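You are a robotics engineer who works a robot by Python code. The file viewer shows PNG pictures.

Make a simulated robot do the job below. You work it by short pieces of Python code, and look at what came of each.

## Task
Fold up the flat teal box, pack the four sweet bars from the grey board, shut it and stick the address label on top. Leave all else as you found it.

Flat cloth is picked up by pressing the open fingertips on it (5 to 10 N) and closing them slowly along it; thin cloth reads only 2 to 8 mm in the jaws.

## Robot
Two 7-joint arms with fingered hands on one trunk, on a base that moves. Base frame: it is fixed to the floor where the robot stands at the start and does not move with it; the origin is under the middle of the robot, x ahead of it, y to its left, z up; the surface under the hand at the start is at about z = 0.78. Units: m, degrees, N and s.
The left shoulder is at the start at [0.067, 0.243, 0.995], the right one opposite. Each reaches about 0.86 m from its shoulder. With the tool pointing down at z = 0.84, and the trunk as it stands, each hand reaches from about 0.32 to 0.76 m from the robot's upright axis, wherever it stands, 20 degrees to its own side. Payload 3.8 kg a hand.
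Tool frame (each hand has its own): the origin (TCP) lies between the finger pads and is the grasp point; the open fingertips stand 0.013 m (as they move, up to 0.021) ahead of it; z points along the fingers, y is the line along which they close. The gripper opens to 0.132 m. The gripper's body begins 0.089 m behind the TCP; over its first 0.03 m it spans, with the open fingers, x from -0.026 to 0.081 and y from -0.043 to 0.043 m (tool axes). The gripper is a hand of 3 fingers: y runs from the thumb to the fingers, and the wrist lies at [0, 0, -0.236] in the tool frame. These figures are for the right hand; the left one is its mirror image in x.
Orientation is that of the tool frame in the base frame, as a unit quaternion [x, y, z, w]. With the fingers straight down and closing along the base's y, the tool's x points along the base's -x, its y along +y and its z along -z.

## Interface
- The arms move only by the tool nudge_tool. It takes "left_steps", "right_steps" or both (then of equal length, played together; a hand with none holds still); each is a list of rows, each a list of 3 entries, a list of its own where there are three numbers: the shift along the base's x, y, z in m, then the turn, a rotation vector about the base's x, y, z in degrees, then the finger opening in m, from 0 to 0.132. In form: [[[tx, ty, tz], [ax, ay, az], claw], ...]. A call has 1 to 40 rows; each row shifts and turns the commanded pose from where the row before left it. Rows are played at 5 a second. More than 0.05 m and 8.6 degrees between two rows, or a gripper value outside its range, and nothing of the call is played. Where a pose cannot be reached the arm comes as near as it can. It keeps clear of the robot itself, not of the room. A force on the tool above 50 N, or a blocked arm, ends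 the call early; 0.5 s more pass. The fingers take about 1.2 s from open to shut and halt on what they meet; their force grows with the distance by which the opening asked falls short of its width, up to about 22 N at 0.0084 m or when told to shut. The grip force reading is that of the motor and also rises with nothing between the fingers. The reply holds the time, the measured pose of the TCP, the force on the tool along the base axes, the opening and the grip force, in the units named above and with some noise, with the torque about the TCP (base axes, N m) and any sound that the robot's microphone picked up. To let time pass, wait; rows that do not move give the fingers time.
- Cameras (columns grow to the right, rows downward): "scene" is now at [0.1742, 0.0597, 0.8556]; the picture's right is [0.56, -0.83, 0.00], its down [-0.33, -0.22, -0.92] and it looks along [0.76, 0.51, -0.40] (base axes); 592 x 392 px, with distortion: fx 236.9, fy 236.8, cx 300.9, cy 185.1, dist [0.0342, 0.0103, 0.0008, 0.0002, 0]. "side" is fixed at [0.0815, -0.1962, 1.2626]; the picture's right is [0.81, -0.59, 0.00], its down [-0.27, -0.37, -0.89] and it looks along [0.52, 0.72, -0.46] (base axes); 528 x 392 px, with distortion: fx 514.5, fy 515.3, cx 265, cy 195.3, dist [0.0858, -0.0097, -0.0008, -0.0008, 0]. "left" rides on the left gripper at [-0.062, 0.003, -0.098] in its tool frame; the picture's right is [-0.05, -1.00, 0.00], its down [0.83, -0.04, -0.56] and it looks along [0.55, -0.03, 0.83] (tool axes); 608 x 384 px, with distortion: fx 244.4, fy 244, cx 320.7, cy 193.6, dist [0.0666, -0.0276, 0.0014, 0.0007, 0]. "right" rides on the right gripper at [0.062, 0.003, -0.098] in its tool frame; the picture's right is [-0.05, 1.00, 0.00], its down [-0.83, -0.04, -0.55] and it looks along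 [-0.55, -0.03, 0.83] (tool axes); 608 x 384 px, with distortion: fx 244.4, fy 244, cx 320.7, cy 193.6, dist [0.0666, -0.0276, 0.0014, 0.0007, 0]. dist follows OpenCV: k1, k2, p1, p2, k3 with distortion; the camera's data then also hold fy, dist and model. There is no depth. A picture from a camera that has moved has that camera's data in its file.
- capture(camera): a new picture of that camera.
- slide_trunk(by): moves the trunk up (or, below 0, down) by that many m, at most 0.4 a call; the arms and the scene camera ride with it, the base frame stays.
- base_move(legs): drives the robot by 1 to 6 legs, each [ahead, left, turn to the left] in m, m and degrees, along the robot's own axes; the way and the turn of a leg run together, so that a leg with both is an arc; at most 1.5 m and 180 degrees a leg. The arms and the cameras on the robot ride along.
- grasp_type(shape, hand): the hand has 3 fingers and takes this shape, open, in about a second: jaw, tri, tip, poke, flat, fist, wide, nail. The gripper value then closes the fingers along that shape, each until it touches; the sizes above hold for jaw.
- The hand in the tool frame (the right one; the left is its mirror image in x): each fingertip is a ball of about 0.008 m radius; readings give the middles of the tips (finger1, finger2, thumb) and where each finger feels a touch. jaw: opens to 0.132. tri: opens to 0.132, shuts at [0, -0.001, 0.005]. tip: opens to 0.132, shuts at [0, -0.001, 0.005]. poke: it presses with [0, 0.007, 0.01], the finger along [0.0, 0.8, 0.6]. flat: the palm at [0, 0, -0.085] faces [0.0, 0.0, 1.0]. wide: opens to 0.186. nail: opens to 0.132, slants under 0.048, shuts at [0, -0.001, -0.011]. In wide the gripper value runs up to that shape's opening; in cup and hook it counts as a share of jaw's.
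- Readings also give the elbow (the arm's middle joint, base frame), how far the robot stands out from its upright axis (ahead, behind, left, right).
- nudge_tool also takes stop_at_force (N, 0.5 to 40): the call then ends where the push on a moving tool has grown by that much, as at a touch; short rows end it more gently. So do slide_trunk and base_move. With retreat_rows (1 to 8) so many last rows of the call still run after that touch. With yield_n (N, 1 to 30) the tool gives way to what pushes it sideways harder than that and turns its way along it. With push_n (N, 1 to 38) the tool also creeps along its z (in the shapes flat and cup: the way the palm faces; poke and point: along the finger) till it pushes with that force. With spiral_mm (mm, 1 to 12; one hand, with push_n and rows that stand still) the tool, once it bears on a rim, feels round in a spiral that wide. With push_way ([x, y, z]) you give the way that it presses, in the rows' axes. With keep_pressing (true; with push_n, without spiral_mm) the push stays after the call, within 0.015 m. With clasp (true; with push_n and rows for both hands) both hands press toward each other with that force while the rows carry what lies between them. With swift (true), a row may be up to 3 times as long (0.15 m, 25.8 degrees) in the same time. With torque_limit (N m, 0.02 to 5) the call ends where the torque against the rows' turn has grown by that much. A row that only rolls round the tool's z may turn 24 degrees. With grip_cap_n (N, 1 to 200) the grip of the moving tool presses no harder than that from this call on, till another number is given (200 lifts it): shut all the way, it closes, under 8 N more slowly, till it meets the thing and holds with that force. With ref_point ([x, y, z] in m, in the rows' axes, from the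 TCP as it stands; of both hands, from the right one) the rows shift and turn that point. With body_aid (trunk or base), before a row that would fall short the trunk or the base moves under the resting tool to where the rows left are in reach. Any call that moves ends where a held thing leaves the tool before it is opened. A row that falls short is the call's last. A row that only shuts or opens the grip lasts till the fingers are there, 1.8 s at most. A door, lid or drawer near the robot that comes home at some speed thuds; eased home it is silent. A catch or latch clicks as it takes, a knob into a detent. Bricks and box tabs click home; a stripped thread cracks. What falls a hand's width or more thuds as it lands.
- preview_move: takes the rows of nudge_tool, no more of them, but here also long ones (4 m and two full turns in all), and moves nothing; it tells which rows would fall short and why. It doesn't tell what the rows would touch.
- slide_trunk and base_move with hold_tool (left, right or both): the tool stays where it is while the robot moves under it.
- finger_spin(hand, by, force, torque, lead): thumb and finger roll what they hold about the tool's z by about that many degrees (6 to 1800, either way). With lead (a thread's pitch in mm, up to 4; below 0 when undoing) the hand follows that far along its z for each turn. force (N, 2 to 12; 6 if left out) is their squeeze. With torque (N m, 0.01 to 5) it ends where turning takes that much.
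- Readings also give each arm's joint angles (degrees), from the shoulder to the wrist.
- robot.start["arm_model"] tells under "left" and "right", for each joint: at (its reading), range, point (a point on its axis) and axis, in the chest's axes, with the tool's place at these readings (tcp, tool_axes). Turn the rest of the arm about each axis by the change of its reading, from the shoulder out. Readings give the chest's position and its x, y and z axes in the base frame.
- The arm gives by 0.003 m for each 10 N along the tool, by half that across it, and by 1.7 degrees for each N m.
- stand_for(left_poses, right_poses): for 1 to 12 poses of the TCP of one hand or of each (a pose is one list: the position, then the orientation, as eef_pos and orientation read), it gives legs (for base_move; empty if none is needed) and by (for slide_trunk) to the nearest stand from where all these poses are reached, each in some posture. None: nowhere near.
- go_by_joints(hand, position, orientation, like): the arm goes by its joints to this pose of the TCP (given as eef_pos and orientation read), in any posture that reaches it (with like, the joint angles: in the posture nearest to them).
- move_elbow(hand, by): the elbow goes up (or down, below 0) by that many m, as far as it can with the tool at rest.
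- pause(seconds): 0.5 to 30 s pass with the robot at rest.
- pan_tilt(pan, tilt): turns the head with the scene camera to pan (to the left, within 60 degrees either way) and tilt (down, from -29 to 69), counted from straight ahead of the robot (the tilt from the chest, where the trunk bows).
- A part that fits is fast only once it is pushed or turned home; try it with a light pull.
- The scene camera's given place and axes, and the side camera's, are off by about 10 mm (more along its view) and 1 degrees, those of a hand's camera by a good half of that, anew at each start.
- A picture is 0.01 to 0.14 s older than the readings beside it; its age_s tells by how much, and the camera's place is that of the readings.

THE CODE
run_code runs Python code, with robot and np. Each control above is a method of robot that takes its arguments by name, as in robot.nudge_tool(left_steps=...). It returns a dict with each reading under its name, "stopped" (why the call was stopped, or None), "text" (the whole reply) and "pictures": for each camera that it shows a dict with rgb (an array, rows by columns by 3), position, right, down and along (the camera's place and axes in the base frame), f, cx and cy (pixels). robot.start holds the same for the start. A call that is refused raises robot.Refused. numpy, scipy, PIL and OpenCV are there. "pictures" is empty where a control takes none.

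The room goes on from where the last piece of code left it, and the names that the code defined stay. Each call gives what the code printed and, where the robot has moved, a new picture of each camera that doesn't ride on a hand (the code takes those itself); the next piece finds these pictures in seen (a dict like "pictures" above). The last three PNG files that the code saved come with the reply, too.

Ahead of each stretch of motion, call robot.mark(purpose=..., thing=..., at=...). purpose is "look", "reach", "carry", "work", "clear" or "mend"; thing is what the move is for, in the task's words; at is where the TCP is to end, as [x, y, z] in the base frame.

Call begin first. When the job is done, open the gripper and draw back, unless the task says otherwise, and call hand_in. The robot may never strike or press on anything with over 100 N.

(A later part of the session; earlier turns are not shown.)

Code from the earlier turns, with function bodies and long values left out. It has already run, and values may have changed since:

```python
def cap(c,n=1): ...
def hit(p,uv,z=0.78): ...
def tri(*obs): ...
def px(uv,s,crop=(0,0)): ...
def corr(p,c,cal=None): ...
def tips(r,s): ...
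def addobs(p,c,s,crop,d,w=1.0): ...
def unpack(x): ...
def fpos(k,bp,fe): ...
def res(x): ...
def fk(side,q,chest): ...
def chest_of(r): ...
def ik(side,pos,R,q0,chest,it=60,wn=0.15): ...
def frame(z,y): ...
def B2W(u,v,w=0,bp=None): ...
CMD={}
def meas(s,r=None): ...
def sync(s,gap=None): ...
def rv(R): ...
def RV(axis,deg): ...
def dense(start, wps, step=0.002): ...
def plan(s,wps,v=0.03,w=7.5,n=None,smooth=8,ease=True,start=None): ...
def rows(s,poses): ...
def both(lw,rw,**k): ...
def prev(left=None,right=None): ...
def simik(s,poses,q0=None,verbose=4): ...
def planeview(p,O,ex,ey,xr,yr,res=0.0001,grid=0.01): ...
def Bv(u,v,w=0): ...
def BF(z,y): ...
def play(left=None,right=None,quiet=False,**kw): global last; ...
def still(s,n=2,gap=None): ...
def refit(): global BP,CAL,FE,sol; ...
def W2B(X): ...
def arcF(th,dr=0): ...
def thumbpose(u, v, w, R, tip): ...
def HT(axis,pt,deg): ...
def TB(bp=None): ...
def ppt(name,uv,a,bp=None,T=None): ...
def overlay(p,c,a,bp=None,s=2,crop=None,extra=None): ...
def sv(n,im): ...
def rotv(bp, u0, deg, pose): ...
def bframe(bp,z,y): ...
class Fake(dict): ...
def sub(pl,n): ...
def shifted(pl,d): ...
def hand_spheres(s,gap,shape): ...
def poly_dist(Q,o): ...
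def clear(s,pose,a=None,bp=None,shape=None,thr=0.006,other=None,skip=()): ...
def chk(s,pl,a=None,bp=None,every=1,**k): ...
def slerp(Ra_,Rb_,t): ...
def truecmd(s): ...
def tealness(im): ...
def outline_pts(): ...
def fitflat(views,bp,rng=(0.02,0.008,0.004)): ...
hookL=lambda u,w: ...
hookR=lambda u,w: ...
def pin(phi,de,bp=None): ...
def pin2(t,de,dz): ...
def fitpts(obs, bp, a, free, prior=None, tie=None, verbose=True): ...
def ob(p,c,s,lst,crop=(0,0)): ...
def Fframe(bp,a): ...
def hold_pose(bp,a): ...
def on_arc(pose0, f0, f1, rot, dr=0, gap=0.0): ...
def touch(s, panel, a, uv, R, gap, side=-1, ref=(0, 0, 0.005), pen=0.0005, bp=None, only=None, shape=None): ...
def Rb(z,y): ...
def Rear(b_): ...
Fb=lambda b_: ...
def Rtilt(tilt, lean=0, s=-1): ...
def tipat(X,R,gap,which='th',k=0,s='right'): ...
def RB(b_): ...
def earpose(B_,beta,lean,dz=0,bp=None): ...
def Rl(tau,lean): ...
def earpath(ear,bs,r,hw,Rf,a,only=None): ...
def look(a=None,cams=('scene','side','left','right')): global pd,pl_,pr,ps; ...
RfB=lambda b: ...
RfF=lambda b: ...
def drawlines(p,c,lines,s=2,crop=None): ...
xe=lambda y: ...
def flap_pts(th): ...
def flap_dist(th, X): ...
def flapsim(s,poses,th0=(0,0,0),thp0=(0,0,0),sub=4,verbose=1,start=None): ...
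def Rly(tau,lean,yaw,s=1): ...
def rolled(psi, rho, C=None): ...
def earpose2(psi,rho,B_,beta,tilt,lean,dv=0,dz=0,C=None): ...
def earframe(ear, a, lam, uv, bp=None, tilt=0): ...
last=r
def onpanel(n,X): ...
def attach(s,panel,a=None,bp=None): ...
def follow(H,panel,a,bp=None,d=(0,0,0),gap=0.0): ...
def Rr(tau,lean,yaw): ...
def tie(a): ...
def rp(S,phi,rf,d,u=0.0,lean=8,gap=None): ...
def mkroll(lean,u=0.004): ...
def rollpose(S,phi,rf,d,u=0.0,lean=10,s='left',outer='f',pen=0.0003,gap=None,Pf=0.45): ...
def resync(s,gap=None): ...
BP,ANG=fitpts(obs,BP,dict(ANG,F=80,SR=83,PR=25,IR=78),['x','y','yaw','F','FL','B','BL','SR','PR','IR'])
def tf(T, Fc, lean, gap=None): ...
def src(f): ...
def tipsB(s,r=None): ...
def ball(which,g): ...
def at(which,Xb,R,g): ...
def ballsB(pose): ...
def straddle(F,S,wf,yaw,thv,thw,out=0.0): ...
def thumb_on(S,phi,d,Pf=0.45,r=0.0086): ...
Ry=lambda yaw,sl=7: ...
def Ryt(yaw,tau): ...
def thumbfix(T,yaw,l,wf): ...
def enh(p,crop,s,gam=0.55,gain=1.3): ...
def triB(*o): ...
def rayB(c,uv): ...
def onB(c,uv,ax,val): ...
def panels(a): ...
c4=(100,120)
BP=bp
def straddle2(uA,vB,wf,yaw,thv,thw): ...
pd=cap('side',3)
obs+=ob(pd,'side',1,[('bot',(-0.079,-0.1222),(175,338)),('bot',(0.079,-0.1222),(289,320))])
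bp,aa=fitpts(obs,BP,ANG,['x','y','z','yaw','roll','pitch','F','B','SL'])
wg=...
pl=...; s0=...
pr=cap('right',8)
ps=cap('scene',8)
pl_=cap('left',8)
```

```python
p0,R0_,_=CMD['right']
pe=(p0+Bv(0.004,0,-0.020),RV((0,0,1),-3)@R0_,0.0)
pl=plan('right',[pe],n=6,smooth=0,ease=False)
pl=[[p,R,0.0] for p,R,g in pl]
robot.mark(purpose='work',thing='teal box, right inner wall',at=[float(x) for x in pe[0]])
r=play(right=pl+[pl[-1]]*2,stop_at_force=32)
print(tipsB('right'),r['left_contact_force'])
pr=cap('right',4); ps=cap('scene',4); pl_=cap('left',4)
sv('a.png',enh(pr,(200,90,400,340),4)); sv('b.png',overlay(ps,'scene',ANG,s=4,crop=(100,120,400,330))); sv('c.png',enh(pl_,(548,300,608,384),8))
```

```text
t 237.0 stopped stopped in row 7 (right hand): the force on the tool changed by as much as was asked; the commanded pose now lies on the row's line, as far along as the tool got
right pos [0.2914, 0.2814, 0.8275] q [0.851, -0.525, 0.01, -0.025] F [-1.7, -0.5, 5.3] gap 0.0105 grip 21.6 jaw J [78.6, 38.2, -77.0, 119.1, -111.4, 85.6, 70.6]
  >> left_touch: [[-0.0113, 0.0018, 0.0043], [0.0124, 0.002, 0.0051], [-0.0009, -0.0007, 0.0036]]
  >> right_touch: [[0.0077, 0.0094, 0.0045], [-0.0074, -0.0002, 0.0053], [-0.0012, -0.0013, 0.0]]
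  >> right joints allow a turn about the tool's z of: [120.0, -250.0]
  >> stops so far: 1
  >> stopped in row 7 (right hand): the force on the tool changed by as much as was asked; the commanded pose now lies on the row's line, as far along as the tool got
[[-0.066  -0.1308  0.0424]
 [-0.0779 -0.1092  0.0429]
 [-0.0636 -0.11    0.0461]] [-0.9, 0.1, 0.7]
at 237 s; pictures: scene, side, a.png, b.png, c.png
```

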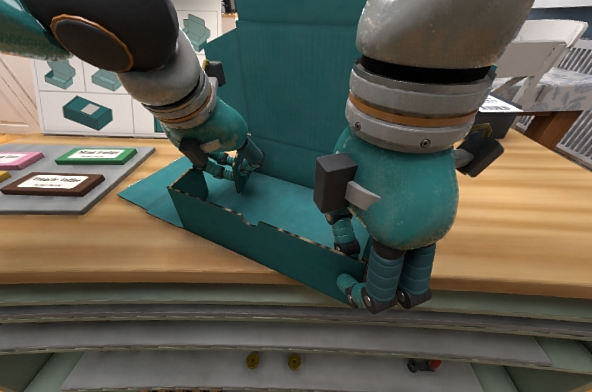

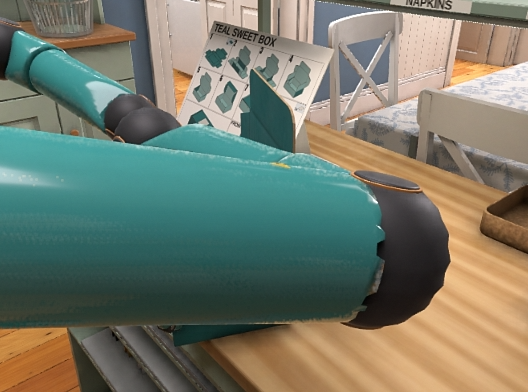

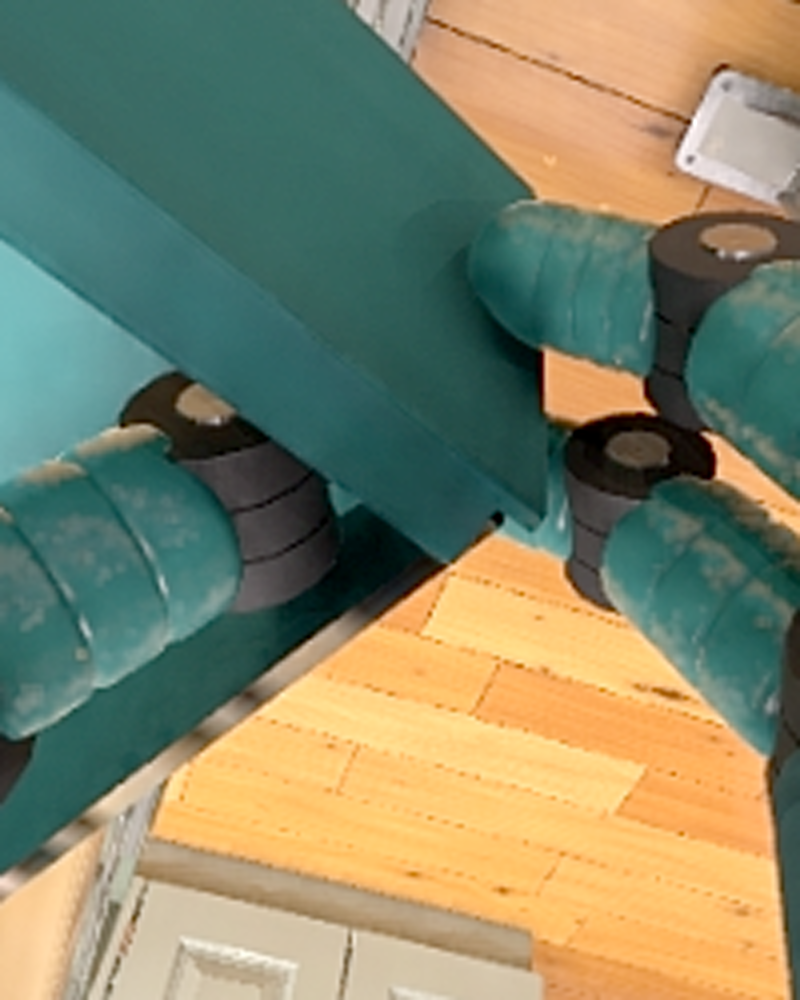

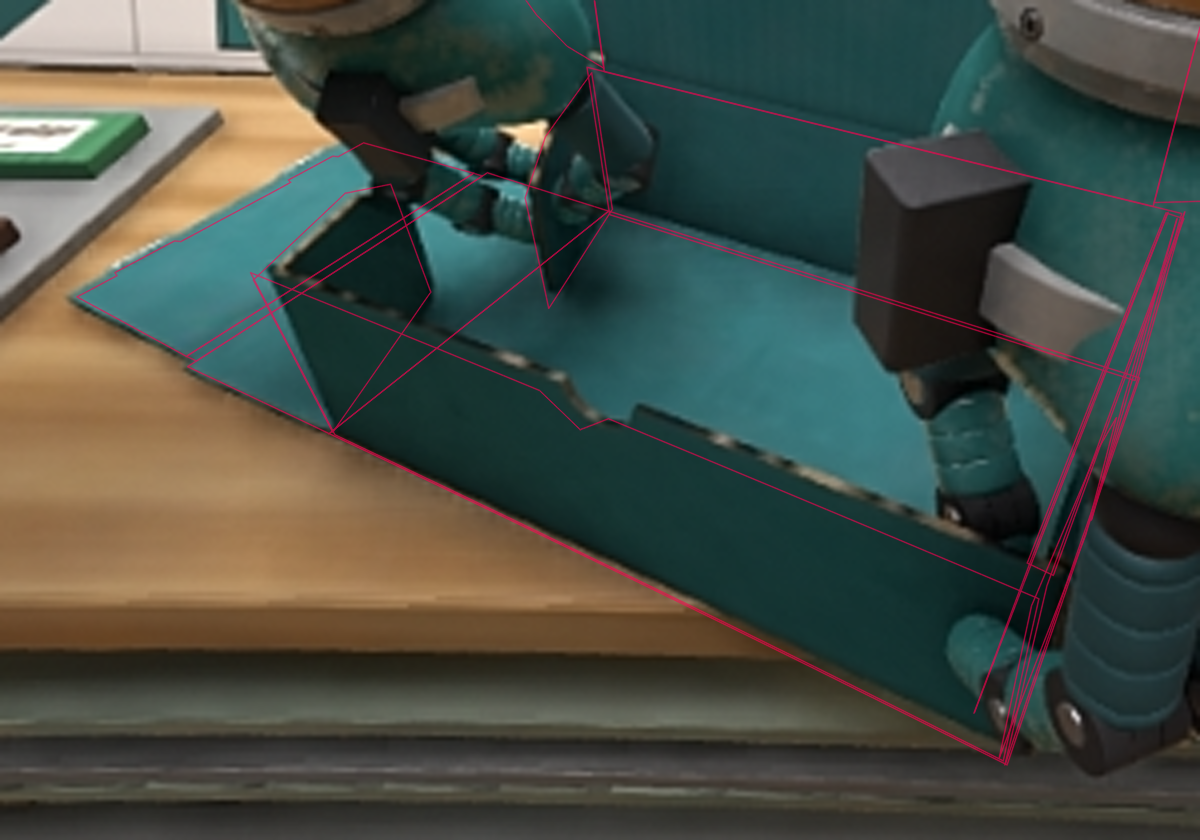

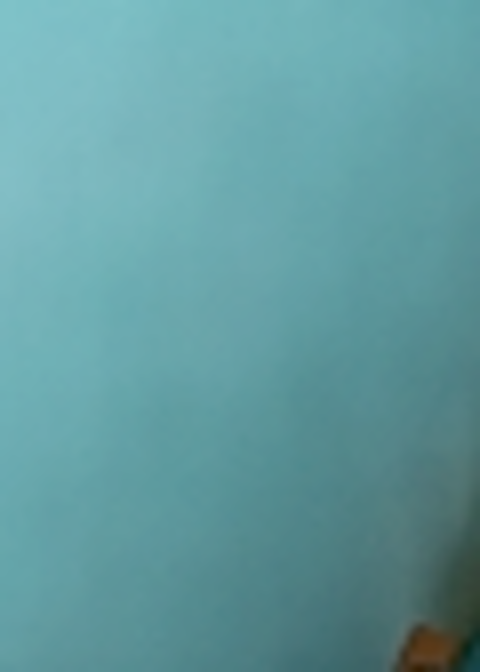

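```python
resync('right',0.0)
l0=CMD['left']; ax=np.cross([0,0,1],l0[1][:,1]); ax/=np.linalg.norm(ax)
Rn=RV(ax,15)@l0[1]
if (Rn[:,2]-l0[1][:,2])@Bv(0,1,0)>0: Rn=RV(ax,-15)@l0[1]
c=l0[0]+l0[1]@np.array([0,0,0.0045]); lend=(c-Rn@np.array([0,0,0.0045]),Rn,0.0)
print(clear('left',lend,{**ANG,'B':90,'F':92},thr=0.008))
lp=plan('left',[lend],w=5)
robot.mark(purpose='look',thing='teal box, right tabs',at=[float(x) for x in lend[0]])
r=play(left=lp+[lp[-1]])
pl_=cap('left',8)
sv('c.png',enh(pl_,(430,160,608,384),6)); sv('a.png',overlay(pl_,'left',ANG,s=2))
```

```text
['FL:f2prox -7', 'BL:f2tip0 -7']
t 239.4 stopped None
left pos [0.4622, 0.4448, 0.8259] q [-0.015, 0.952, -0.132, 0.278] F [0.0, 0.1, 2.8] gap 0.0 grip 21.7 wide J [62.9, 58.1, -68.9, 115.5, -142.3, 58.0, -6.4]
  >> left_touch: [[-0.0113, 0.0, 0.0046], [0.0122, 0.0044, 0.0057], [-0.0007, -0.0022, 0.003]]
  >> right_touch: [[0.0084, 0.0076, 0.0043], [-0.0071, 0.0, 0.0052], [-0.0017, -0.002, 0.0003]]
  >> left joints allow a turn about the tool's z of: [230.0, -230.0]
  >> stops so far: 1
at 239 s; pictures: scene, side, c.png, a.png
```

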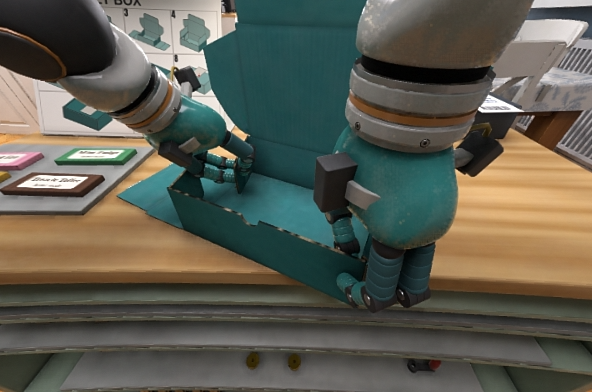

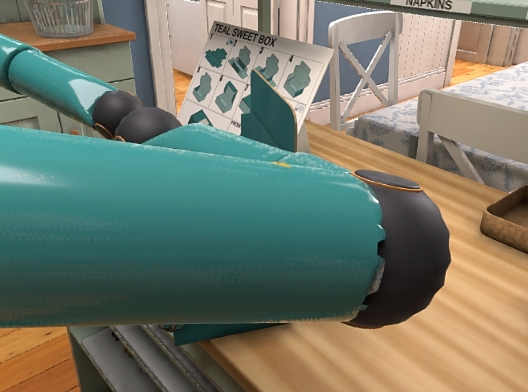

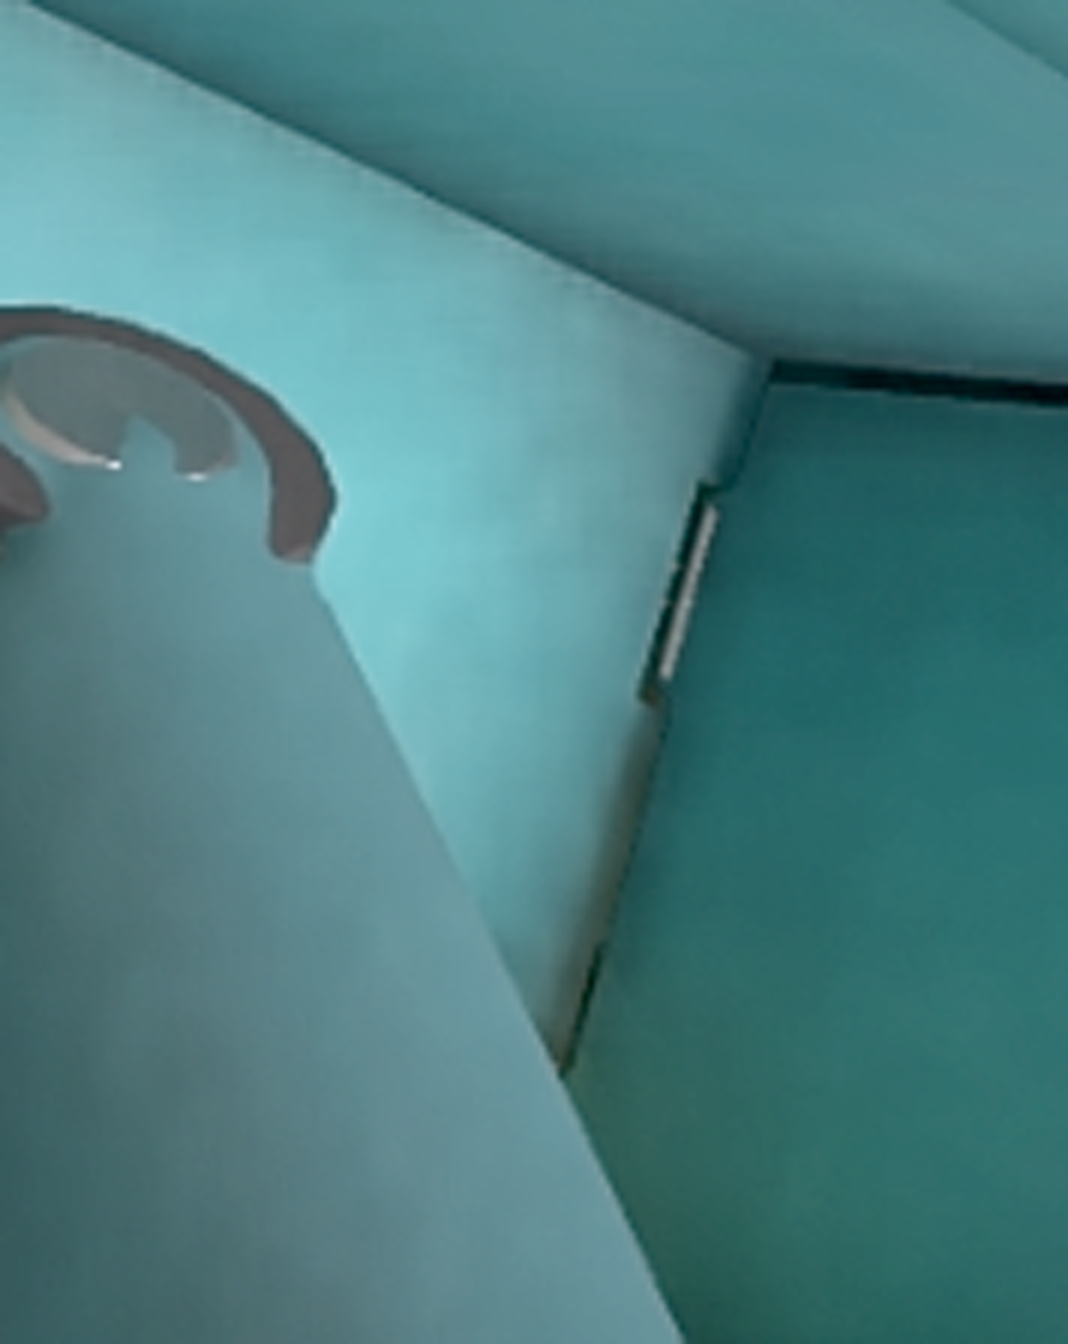

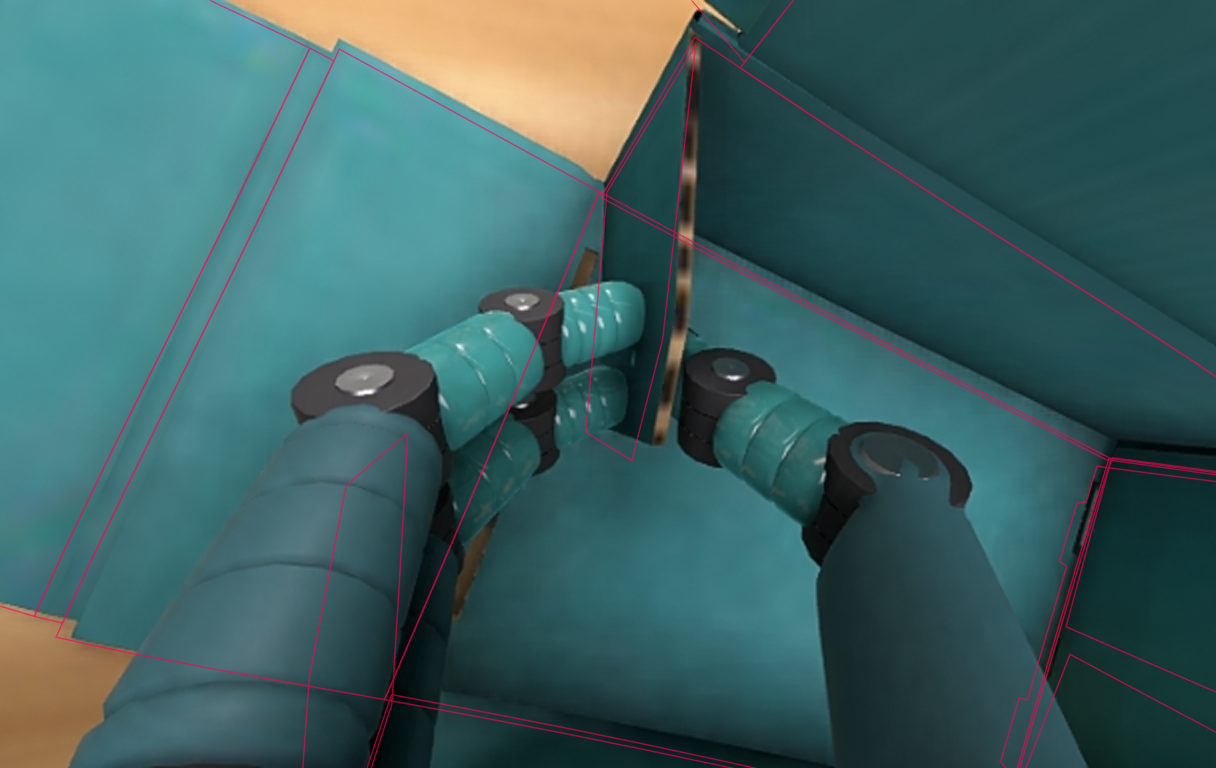

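```python
pl_=cap('left',16)
a=enh(pl_,(520,210,575,290),12,gam=0.45,gain=1.5); b=enh(pl_,(500,285,555,365),12,gam=0.45,gain=1.5)
sv('c.png',np.hstack([a,b]))
print(list(last.keys()))
ps=cap('scene',4); pd=cap('side',3); pr=cap('right',3)
obs=ob(pl_,'left',2,[('SL',(0.079,0.1965),(339,40)),('bot',(0.079,0.1222),(603,184)),('SL',(-0.079,0.1965),(72,636)),('B',(0.1535,0.121),(698,12))])
obs+=ob(pl_,'left',6,[('bot',(0.079,-0.117),(772,361))],crop=(430,160))
obs+=ob(ps,'scene',4,[('IL',(-0.072,0.2738),(69,297)),('SL',(-0.079,0.1965),(186,370)),('bot',(-0.079,0.1222),(328,430)),('F',(-0.1527,0.121),(270,269)),('F',(-0.1527,-0.011),(635,407)),('bot',(-0.079,-0.1222),(1020,752))],crop=c4)
bp,aa=fitpts(obs,BP,ANG,['x','y','z','yaw','roll','pitch','F','B','SL'])
cl=corr(pl_,'left')
sv('a.png',overlay(pl_,'left',aa,bp,s=6,crop=(470,190,608,384)))
```

```text
['stopped', 'text', 'time', 'left_eef_pos', 'left_orientation', 'left_contact_force', 'left_ft_torque', 'left_finger_gap', 'left_grasp_force', 'left_shape', 'left_fingertips', 'left_touch', 'left_joint angles', 'left_elbow', 'right_eef_pos', 'right_orientation', 'right_contact_force', 'right_ft_torque', 'right_finger_gap', 'right_grasp_force', 'right_shape', 'right_fingertips', 'right_touch', 'right_joint angles', 'right_elbow', "left joints allow a turn about the tool's z of", 'trunk travel left (down, up)', 'robot x, y, heading', 'stands out', 'chest position', 'chest axes', 'head pan, tilt', 'stops so far', 'pictures']
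bp [ 0.4007  0.3589  0.7842 -0.3746] yaw -21.47 {'F': 90.5, 'B': 88.1, 'Lid': -0.5, 'FR': 88.0, 'FL': 70.9, 'BR': 88.0, 'BL': 107.0, 'SR': 90.0, 'SL': 2.0, 'PR': 85.0, 'IR': 90.0, 'pitch': -1.0, 'roll': -0.6}
 resid [0.9 0.7 0.4 0.6 1.1 2.  1.9 3.5 0.6 1.1 1.5]
at 239 s; pictures: c.png, a.png
```

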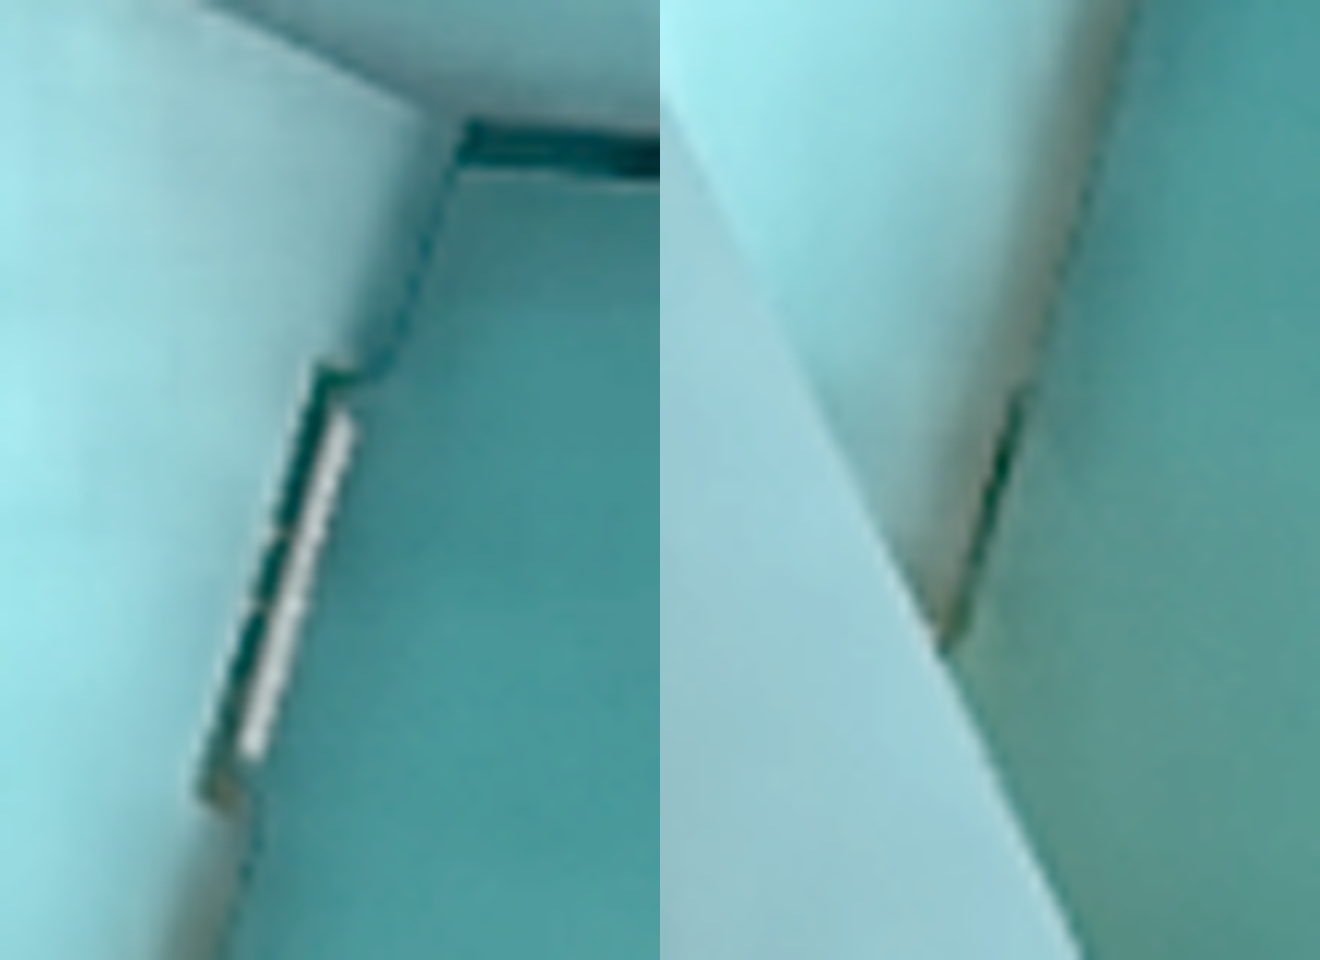

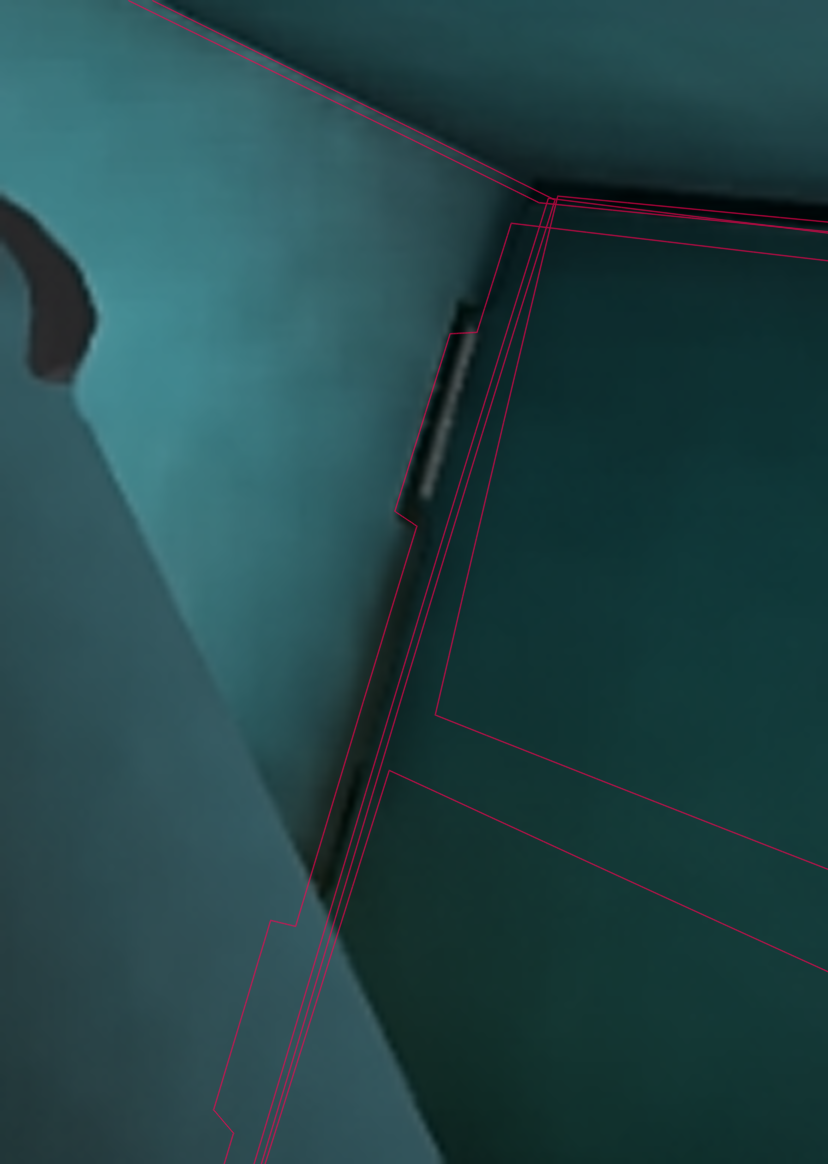

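```python
BP=np.array([bp[0],bp[1],0.782,bp[3]]); ANG.update(F=90.5,B=88,SR=90,PR=64,IR=117,SL=0,pitch=0,roll=0)
print(tipsB('right'))
cr=corr(pr,'right')
sv('a.png',overlay(pr,'right',ANG,s=3,crop=(0,0,450,300)))
pp=lambda u,v,w: at('fm',(u,v,w),Rl(35,6),0.0)
l0=CMD['left']; Rprev=RV(ax,-15)@l0[1]
if abs(Rprev[2,1])>0.1: Rprev=RV(ax,15)@l0[1]
c=l0[0]+l0[1]@np.array([0,0,0.0045])
w1=(c-Rprev@np.array([0,0,0.0045+0.004])+Bv(0,0.003,0),Rprev,0.022)
w2=(c-Rprev@np.array([0,0,0.04])+Bv(0,0.010,0.012),Rprev,0.026)
w3=(B2W(0.002,0.07,0.112),slerp(Rprev,Rl(35,6),0.3),0.016)
w4=pp(0.008,-0.105,0.112); w5=pp(0.008,-0.118,0.094)
lp=plan('left',[w1],w=6)+plan('left',[w2,w3,w4,w5],v=0.035,w=6,start=w1)
print(len(lp))
chk('left',lp+[pp(0.008,-0.118,0.08)],{**ANG,'BL':95},other=CMD['right'],thr=0.01)
prev(left=lp+[pp(0.008,-0.118,0.078)])
```

```text
[[-0.0723 -0.1285  0.0428]
 [-0.0837 -0.1066  0.0432]
 [-0.0694 -0.1077  0.0465]]
16
  l 0 ['FL:f2prox0 -10', 'BL:f1tip0 -9']
  l 1 ['FL:f2prox0 -11', 'BL:f2tip -10']
  l 2 ['FL:f2prox0 -9', 'BL:f2tip0 -7']
  l 3 ['FL:f2prox0 -7', 'BL:f2tip0 -4']
  l 4 ['FL:f2mid 1', 'BL:f2tip0 -1']
  l 13 ['Lid:cam 10']
  l 14 ['Lid:cam 3']
  l 15 ['Lid:cam 3', 'PR:f2tip0 7', 'IR:f2tip0 7', 'otherhand:thprox0 0']
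  l 16 ['Lid:cam 2', 'BR:f1tip0 7', 'SR:f2tip0 -2', 'PR:f2tip0 -7', 'IR:f2tip0 -7', 'otherhand:thprox0 -1']
PREVIEW: every row is in reach
left fingertips at the last pose, as now bent (base frame): [[0.376, 0.24, 0.868], [0.354, 0.249, 0.864], [0.36, 0.233, 0.875]]
at 239 s; pictures: scene, side, a.png
```

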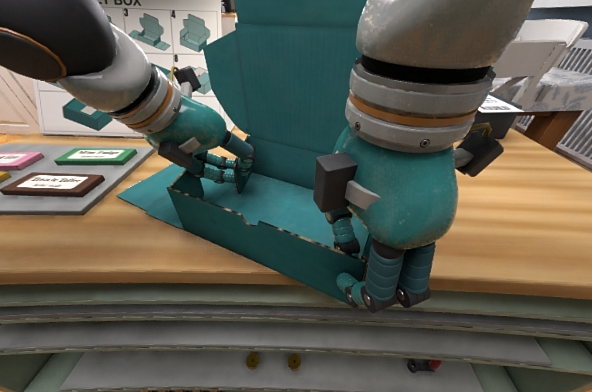

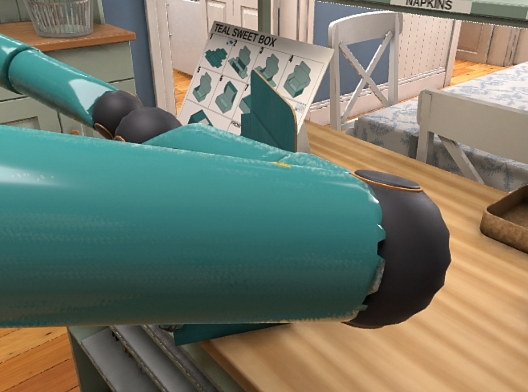

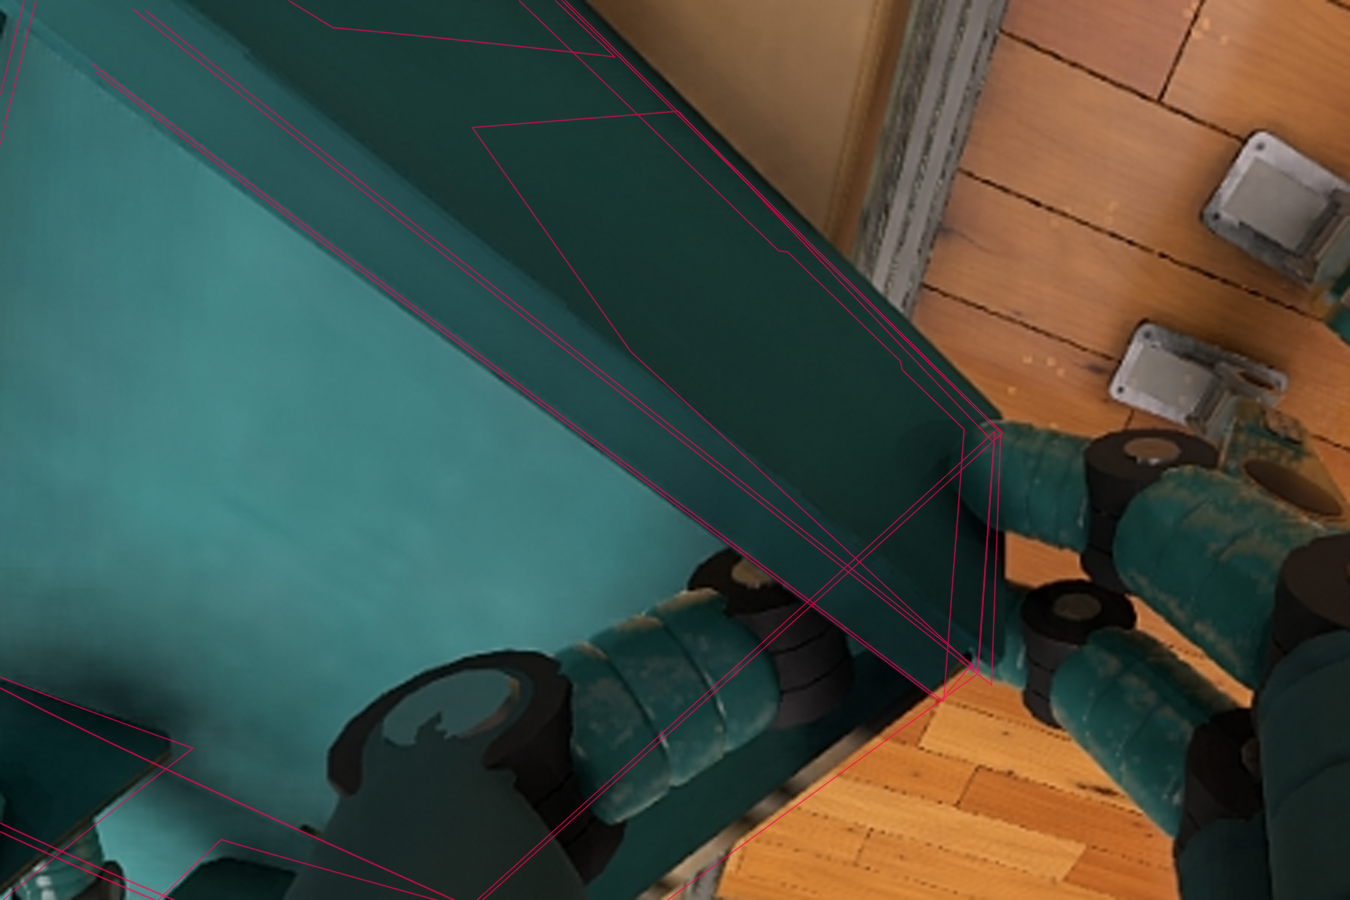

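```python
pp=lambda u,v,w: at('fm',(u,v,w),Rl(41,9),0.0)
w3=(B2W(0.002,0.07,0.112),slerp(Rprev,Rl(41,9),0.3),0.016)
w4=pp(0.010,-0.100,0.110); w5=pp(0.010,-0.1175,0.093)
lp=plan('left',[w1],w=6)+plan('left',[w2,w3,w4,w5],v=0.035,w=6,start=w1)
chk('left',lp[5:]+[pp(0.010,-0.1175,0.08)],{**ANG,'BL':95},other=CMD['right'],thr=0.01)
r0=CMD['right']; rpl=plan('right',[(r0[0]+[0,0,0.0025],r0[1],0.0)],n=2,ease=False,smooth=0)
robot.mark(purpose='reach',thing='teal box, top of the right wall',at=[float(x) for x in w5[0]])
r=play(left=lp+[lp[-1]],right=rpl)
print(tipsB('left'),tipsB('right'))
ANG.update(BL=75)
look(ANG)
```

```text
l 10 ['Lid:cam 6']
  l 11 ['Lid:cam 5', 'SR:f2tip0 9', 'PR:f2tip0 5', 'IR:f2tip0 5', 'otherhand:thprox0 5']
  l 12 ['Lid:cam 4', 'BR:f1tip0 7', 'SR:f2tip0 -3', 'PR:f2tip0 -8', 'IR:f2tip0 -8', 'otherhand:thprox0 4']
t 244.0 stopped None
left pos [0.3661, 0.2425, 0.8881] q [0.197, 0.915, -0.353, 0.012] F [0.0, 0.0, -1.3] gap 0.0 grip 22.1 wide J [71.4, 38.9, -62.2, 100.1, -88.0, 57.1, -49.0]
right pos [0.2918, 0.2806, 0.8284] q [0.85, -0.526, 0.012, -0.025] F [0.3, 0.6, 2.9] gap 0.0074 grip 22.3 jaw J [78.6, 38.2, -77.0, 119.1, -111.4, 85.7, 70.6]
  >> right_touch: [[0.0083, 0.0084, 0.0057], [-0.0073, -0.0001, 0.0035], [-0.0009, -0.0016, 0.0009]]
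  >> left joints allow a turn about the tool's z of: [110.0, -220.0]
  >> right joints allow a turn about the tool's z of: [120.0, -250.0]
  >> stops so far: 1
[[ 0.0233 -0.1214  0.1035]
 [-0.0015 -0.121   0.0993]
 [ 0.0112 -0.1223  0.1053]] [[-0.0713 -0.1297  0.0421]
 [-0.0831 -0.1071  0.0437]
 [-0.0693 -0.1084  0.0449]]
at 244 s; pictures: scene, side, a.png, c.png, b.png
```

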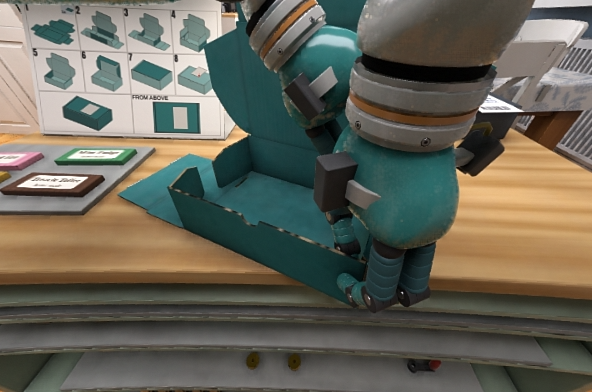

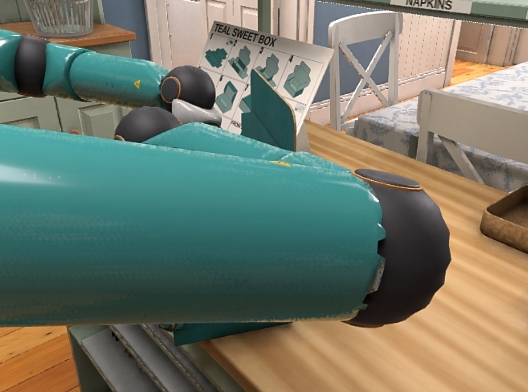

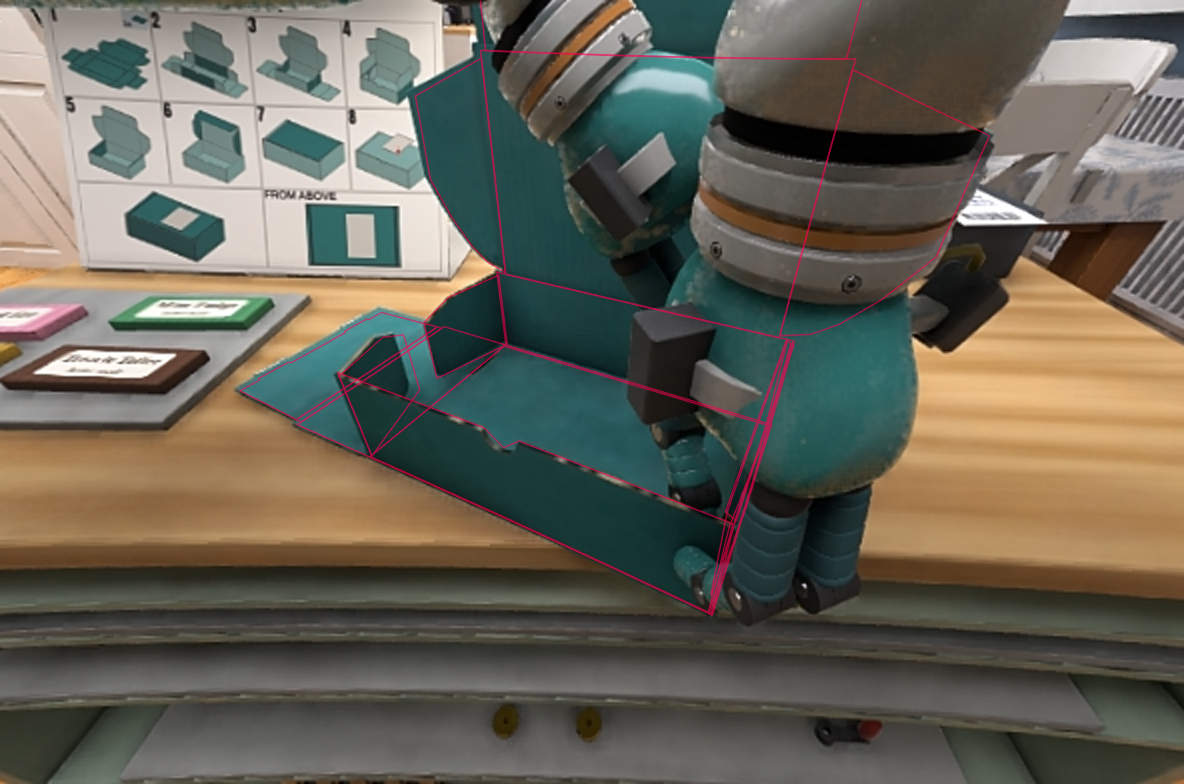

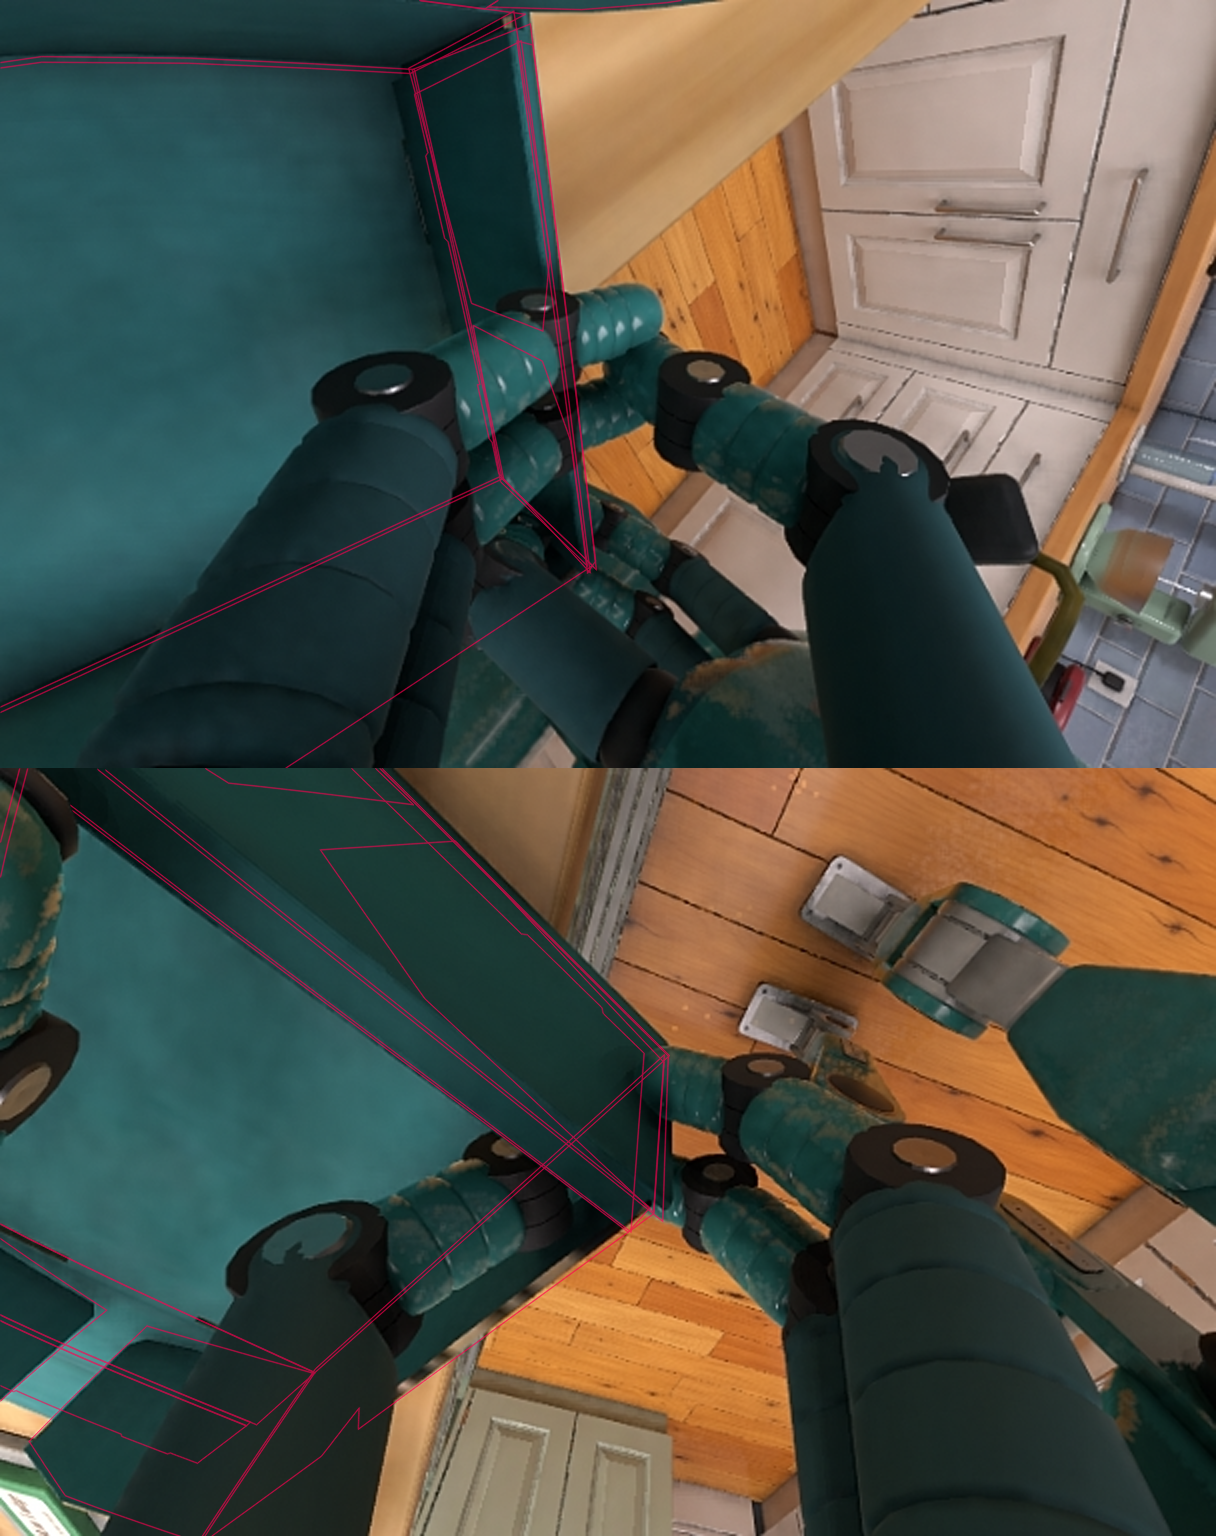

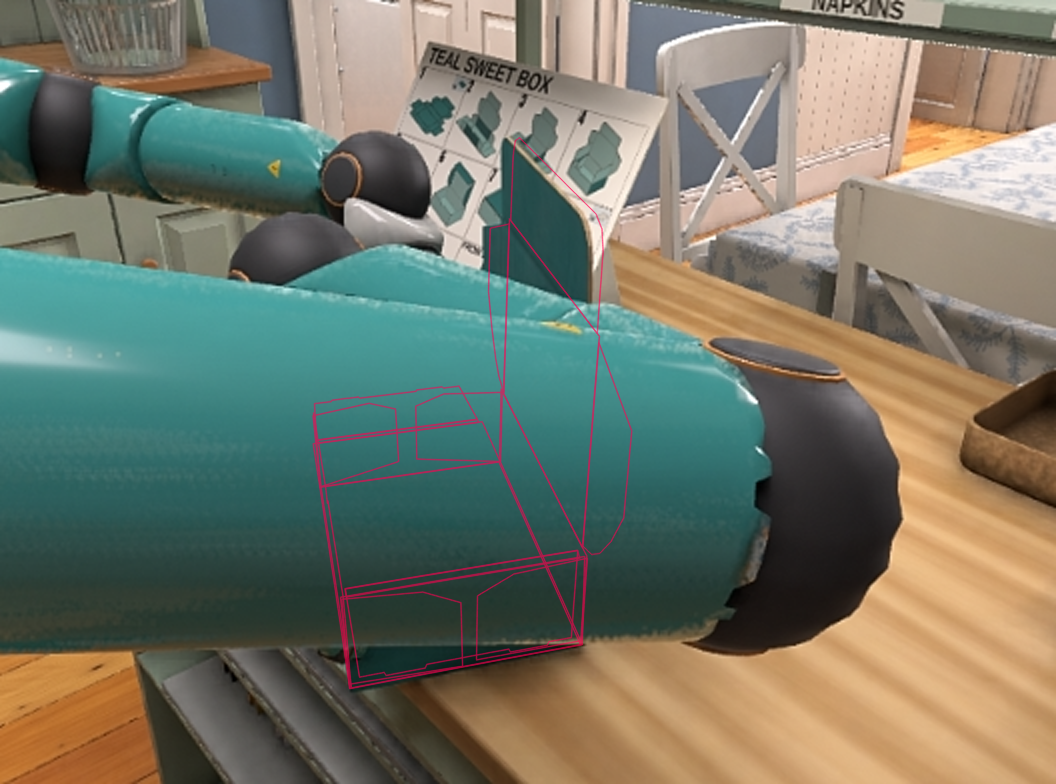

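```python
l0=CMD['left']
a1=(l0[0]+Bv(0,0.0035,-0.012),l0[1],0.0); a2=(l0[0]+Bv(0,0.0035,-0.034),l0[1],0.0)
lp=plan('left',[a1],n=2,ease=False,smooth=0)+plan('left',[a2],n=8,ease=False,smooth=0,start=a1)
robot.mark(purpose='work',thing='teal box, top of the right wall',at=[float(x) for x in a2[0]])
r=play(left=lp,stop_at_force=30)
print(r['text'][-400:])
print(tipsB('left'),tipsB('right'),r['right_contact_force'])
pl_=cap('left',6); pr=cap('right',4)
sv('c.png',enh(pl_,(150,0,350,200),5,gam=0.45,gain=1.5)); sv('a.png',enh(pr,(0,0,400,300),3))
```

```text
t 246.6 stopped None
left pos [0.3696, 0.2478, 0.8654] q [0.198, 0.912, -0.358, 0.013] F [1.0, 4.5, 21.7] gap 0.0 grip 22.0 wide J [68.9, 38.4, -62.7, 97.9, -88.2, 55.5, -52.7]
  >> left_touch: [-, [0.0107, -0.0018, 0.0023], -]
  >> right_touch: [[0.0079, 0.0081, 0.0037], [-0.0067, 0.0002, 0.006], [-0.0022, -0.0019, 0.0012]]
  >> left joints allow a turn about the tool's z of: [110.0, -330.0]
  >> stops so far: 1
lbow: [0.2887, -0.0252, 1.0883]
left joints allow a turn about the tool's z of: [110.0, -330.0]
trunk travel left (down, up): [-0.465, 0.017]
robot x, y, heading: [-0.0456, 0.3154, 0.4]
stands out: [0.514, 0.28, 0.423, 0.399]
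chest position: [-0.049, 0.3154, 1.1699]
chest axes: [[0.9798, 0.0019, -0.2001], [-0.002, 1.0, -0.0003], [0.2001, 0.0007, 0.9798]]
head pan, tilt: [4.9, 37.9]
stops so far: 1
[[ 0.0237 -0.1163  0.0839]
 [-0.0003 -0.119   0.085 ]
 [ 0.0125 -0.1178  0.0839]] [[-0.0716 -0.1293  0.0431]
 [-0.0833 -0.1065  0.044 ]
 [-0.0695 -0.108   0.0459]] [0.7, -2.4, 4.7]
at 247 s; pictures: scene, side, c.png, a.png
```

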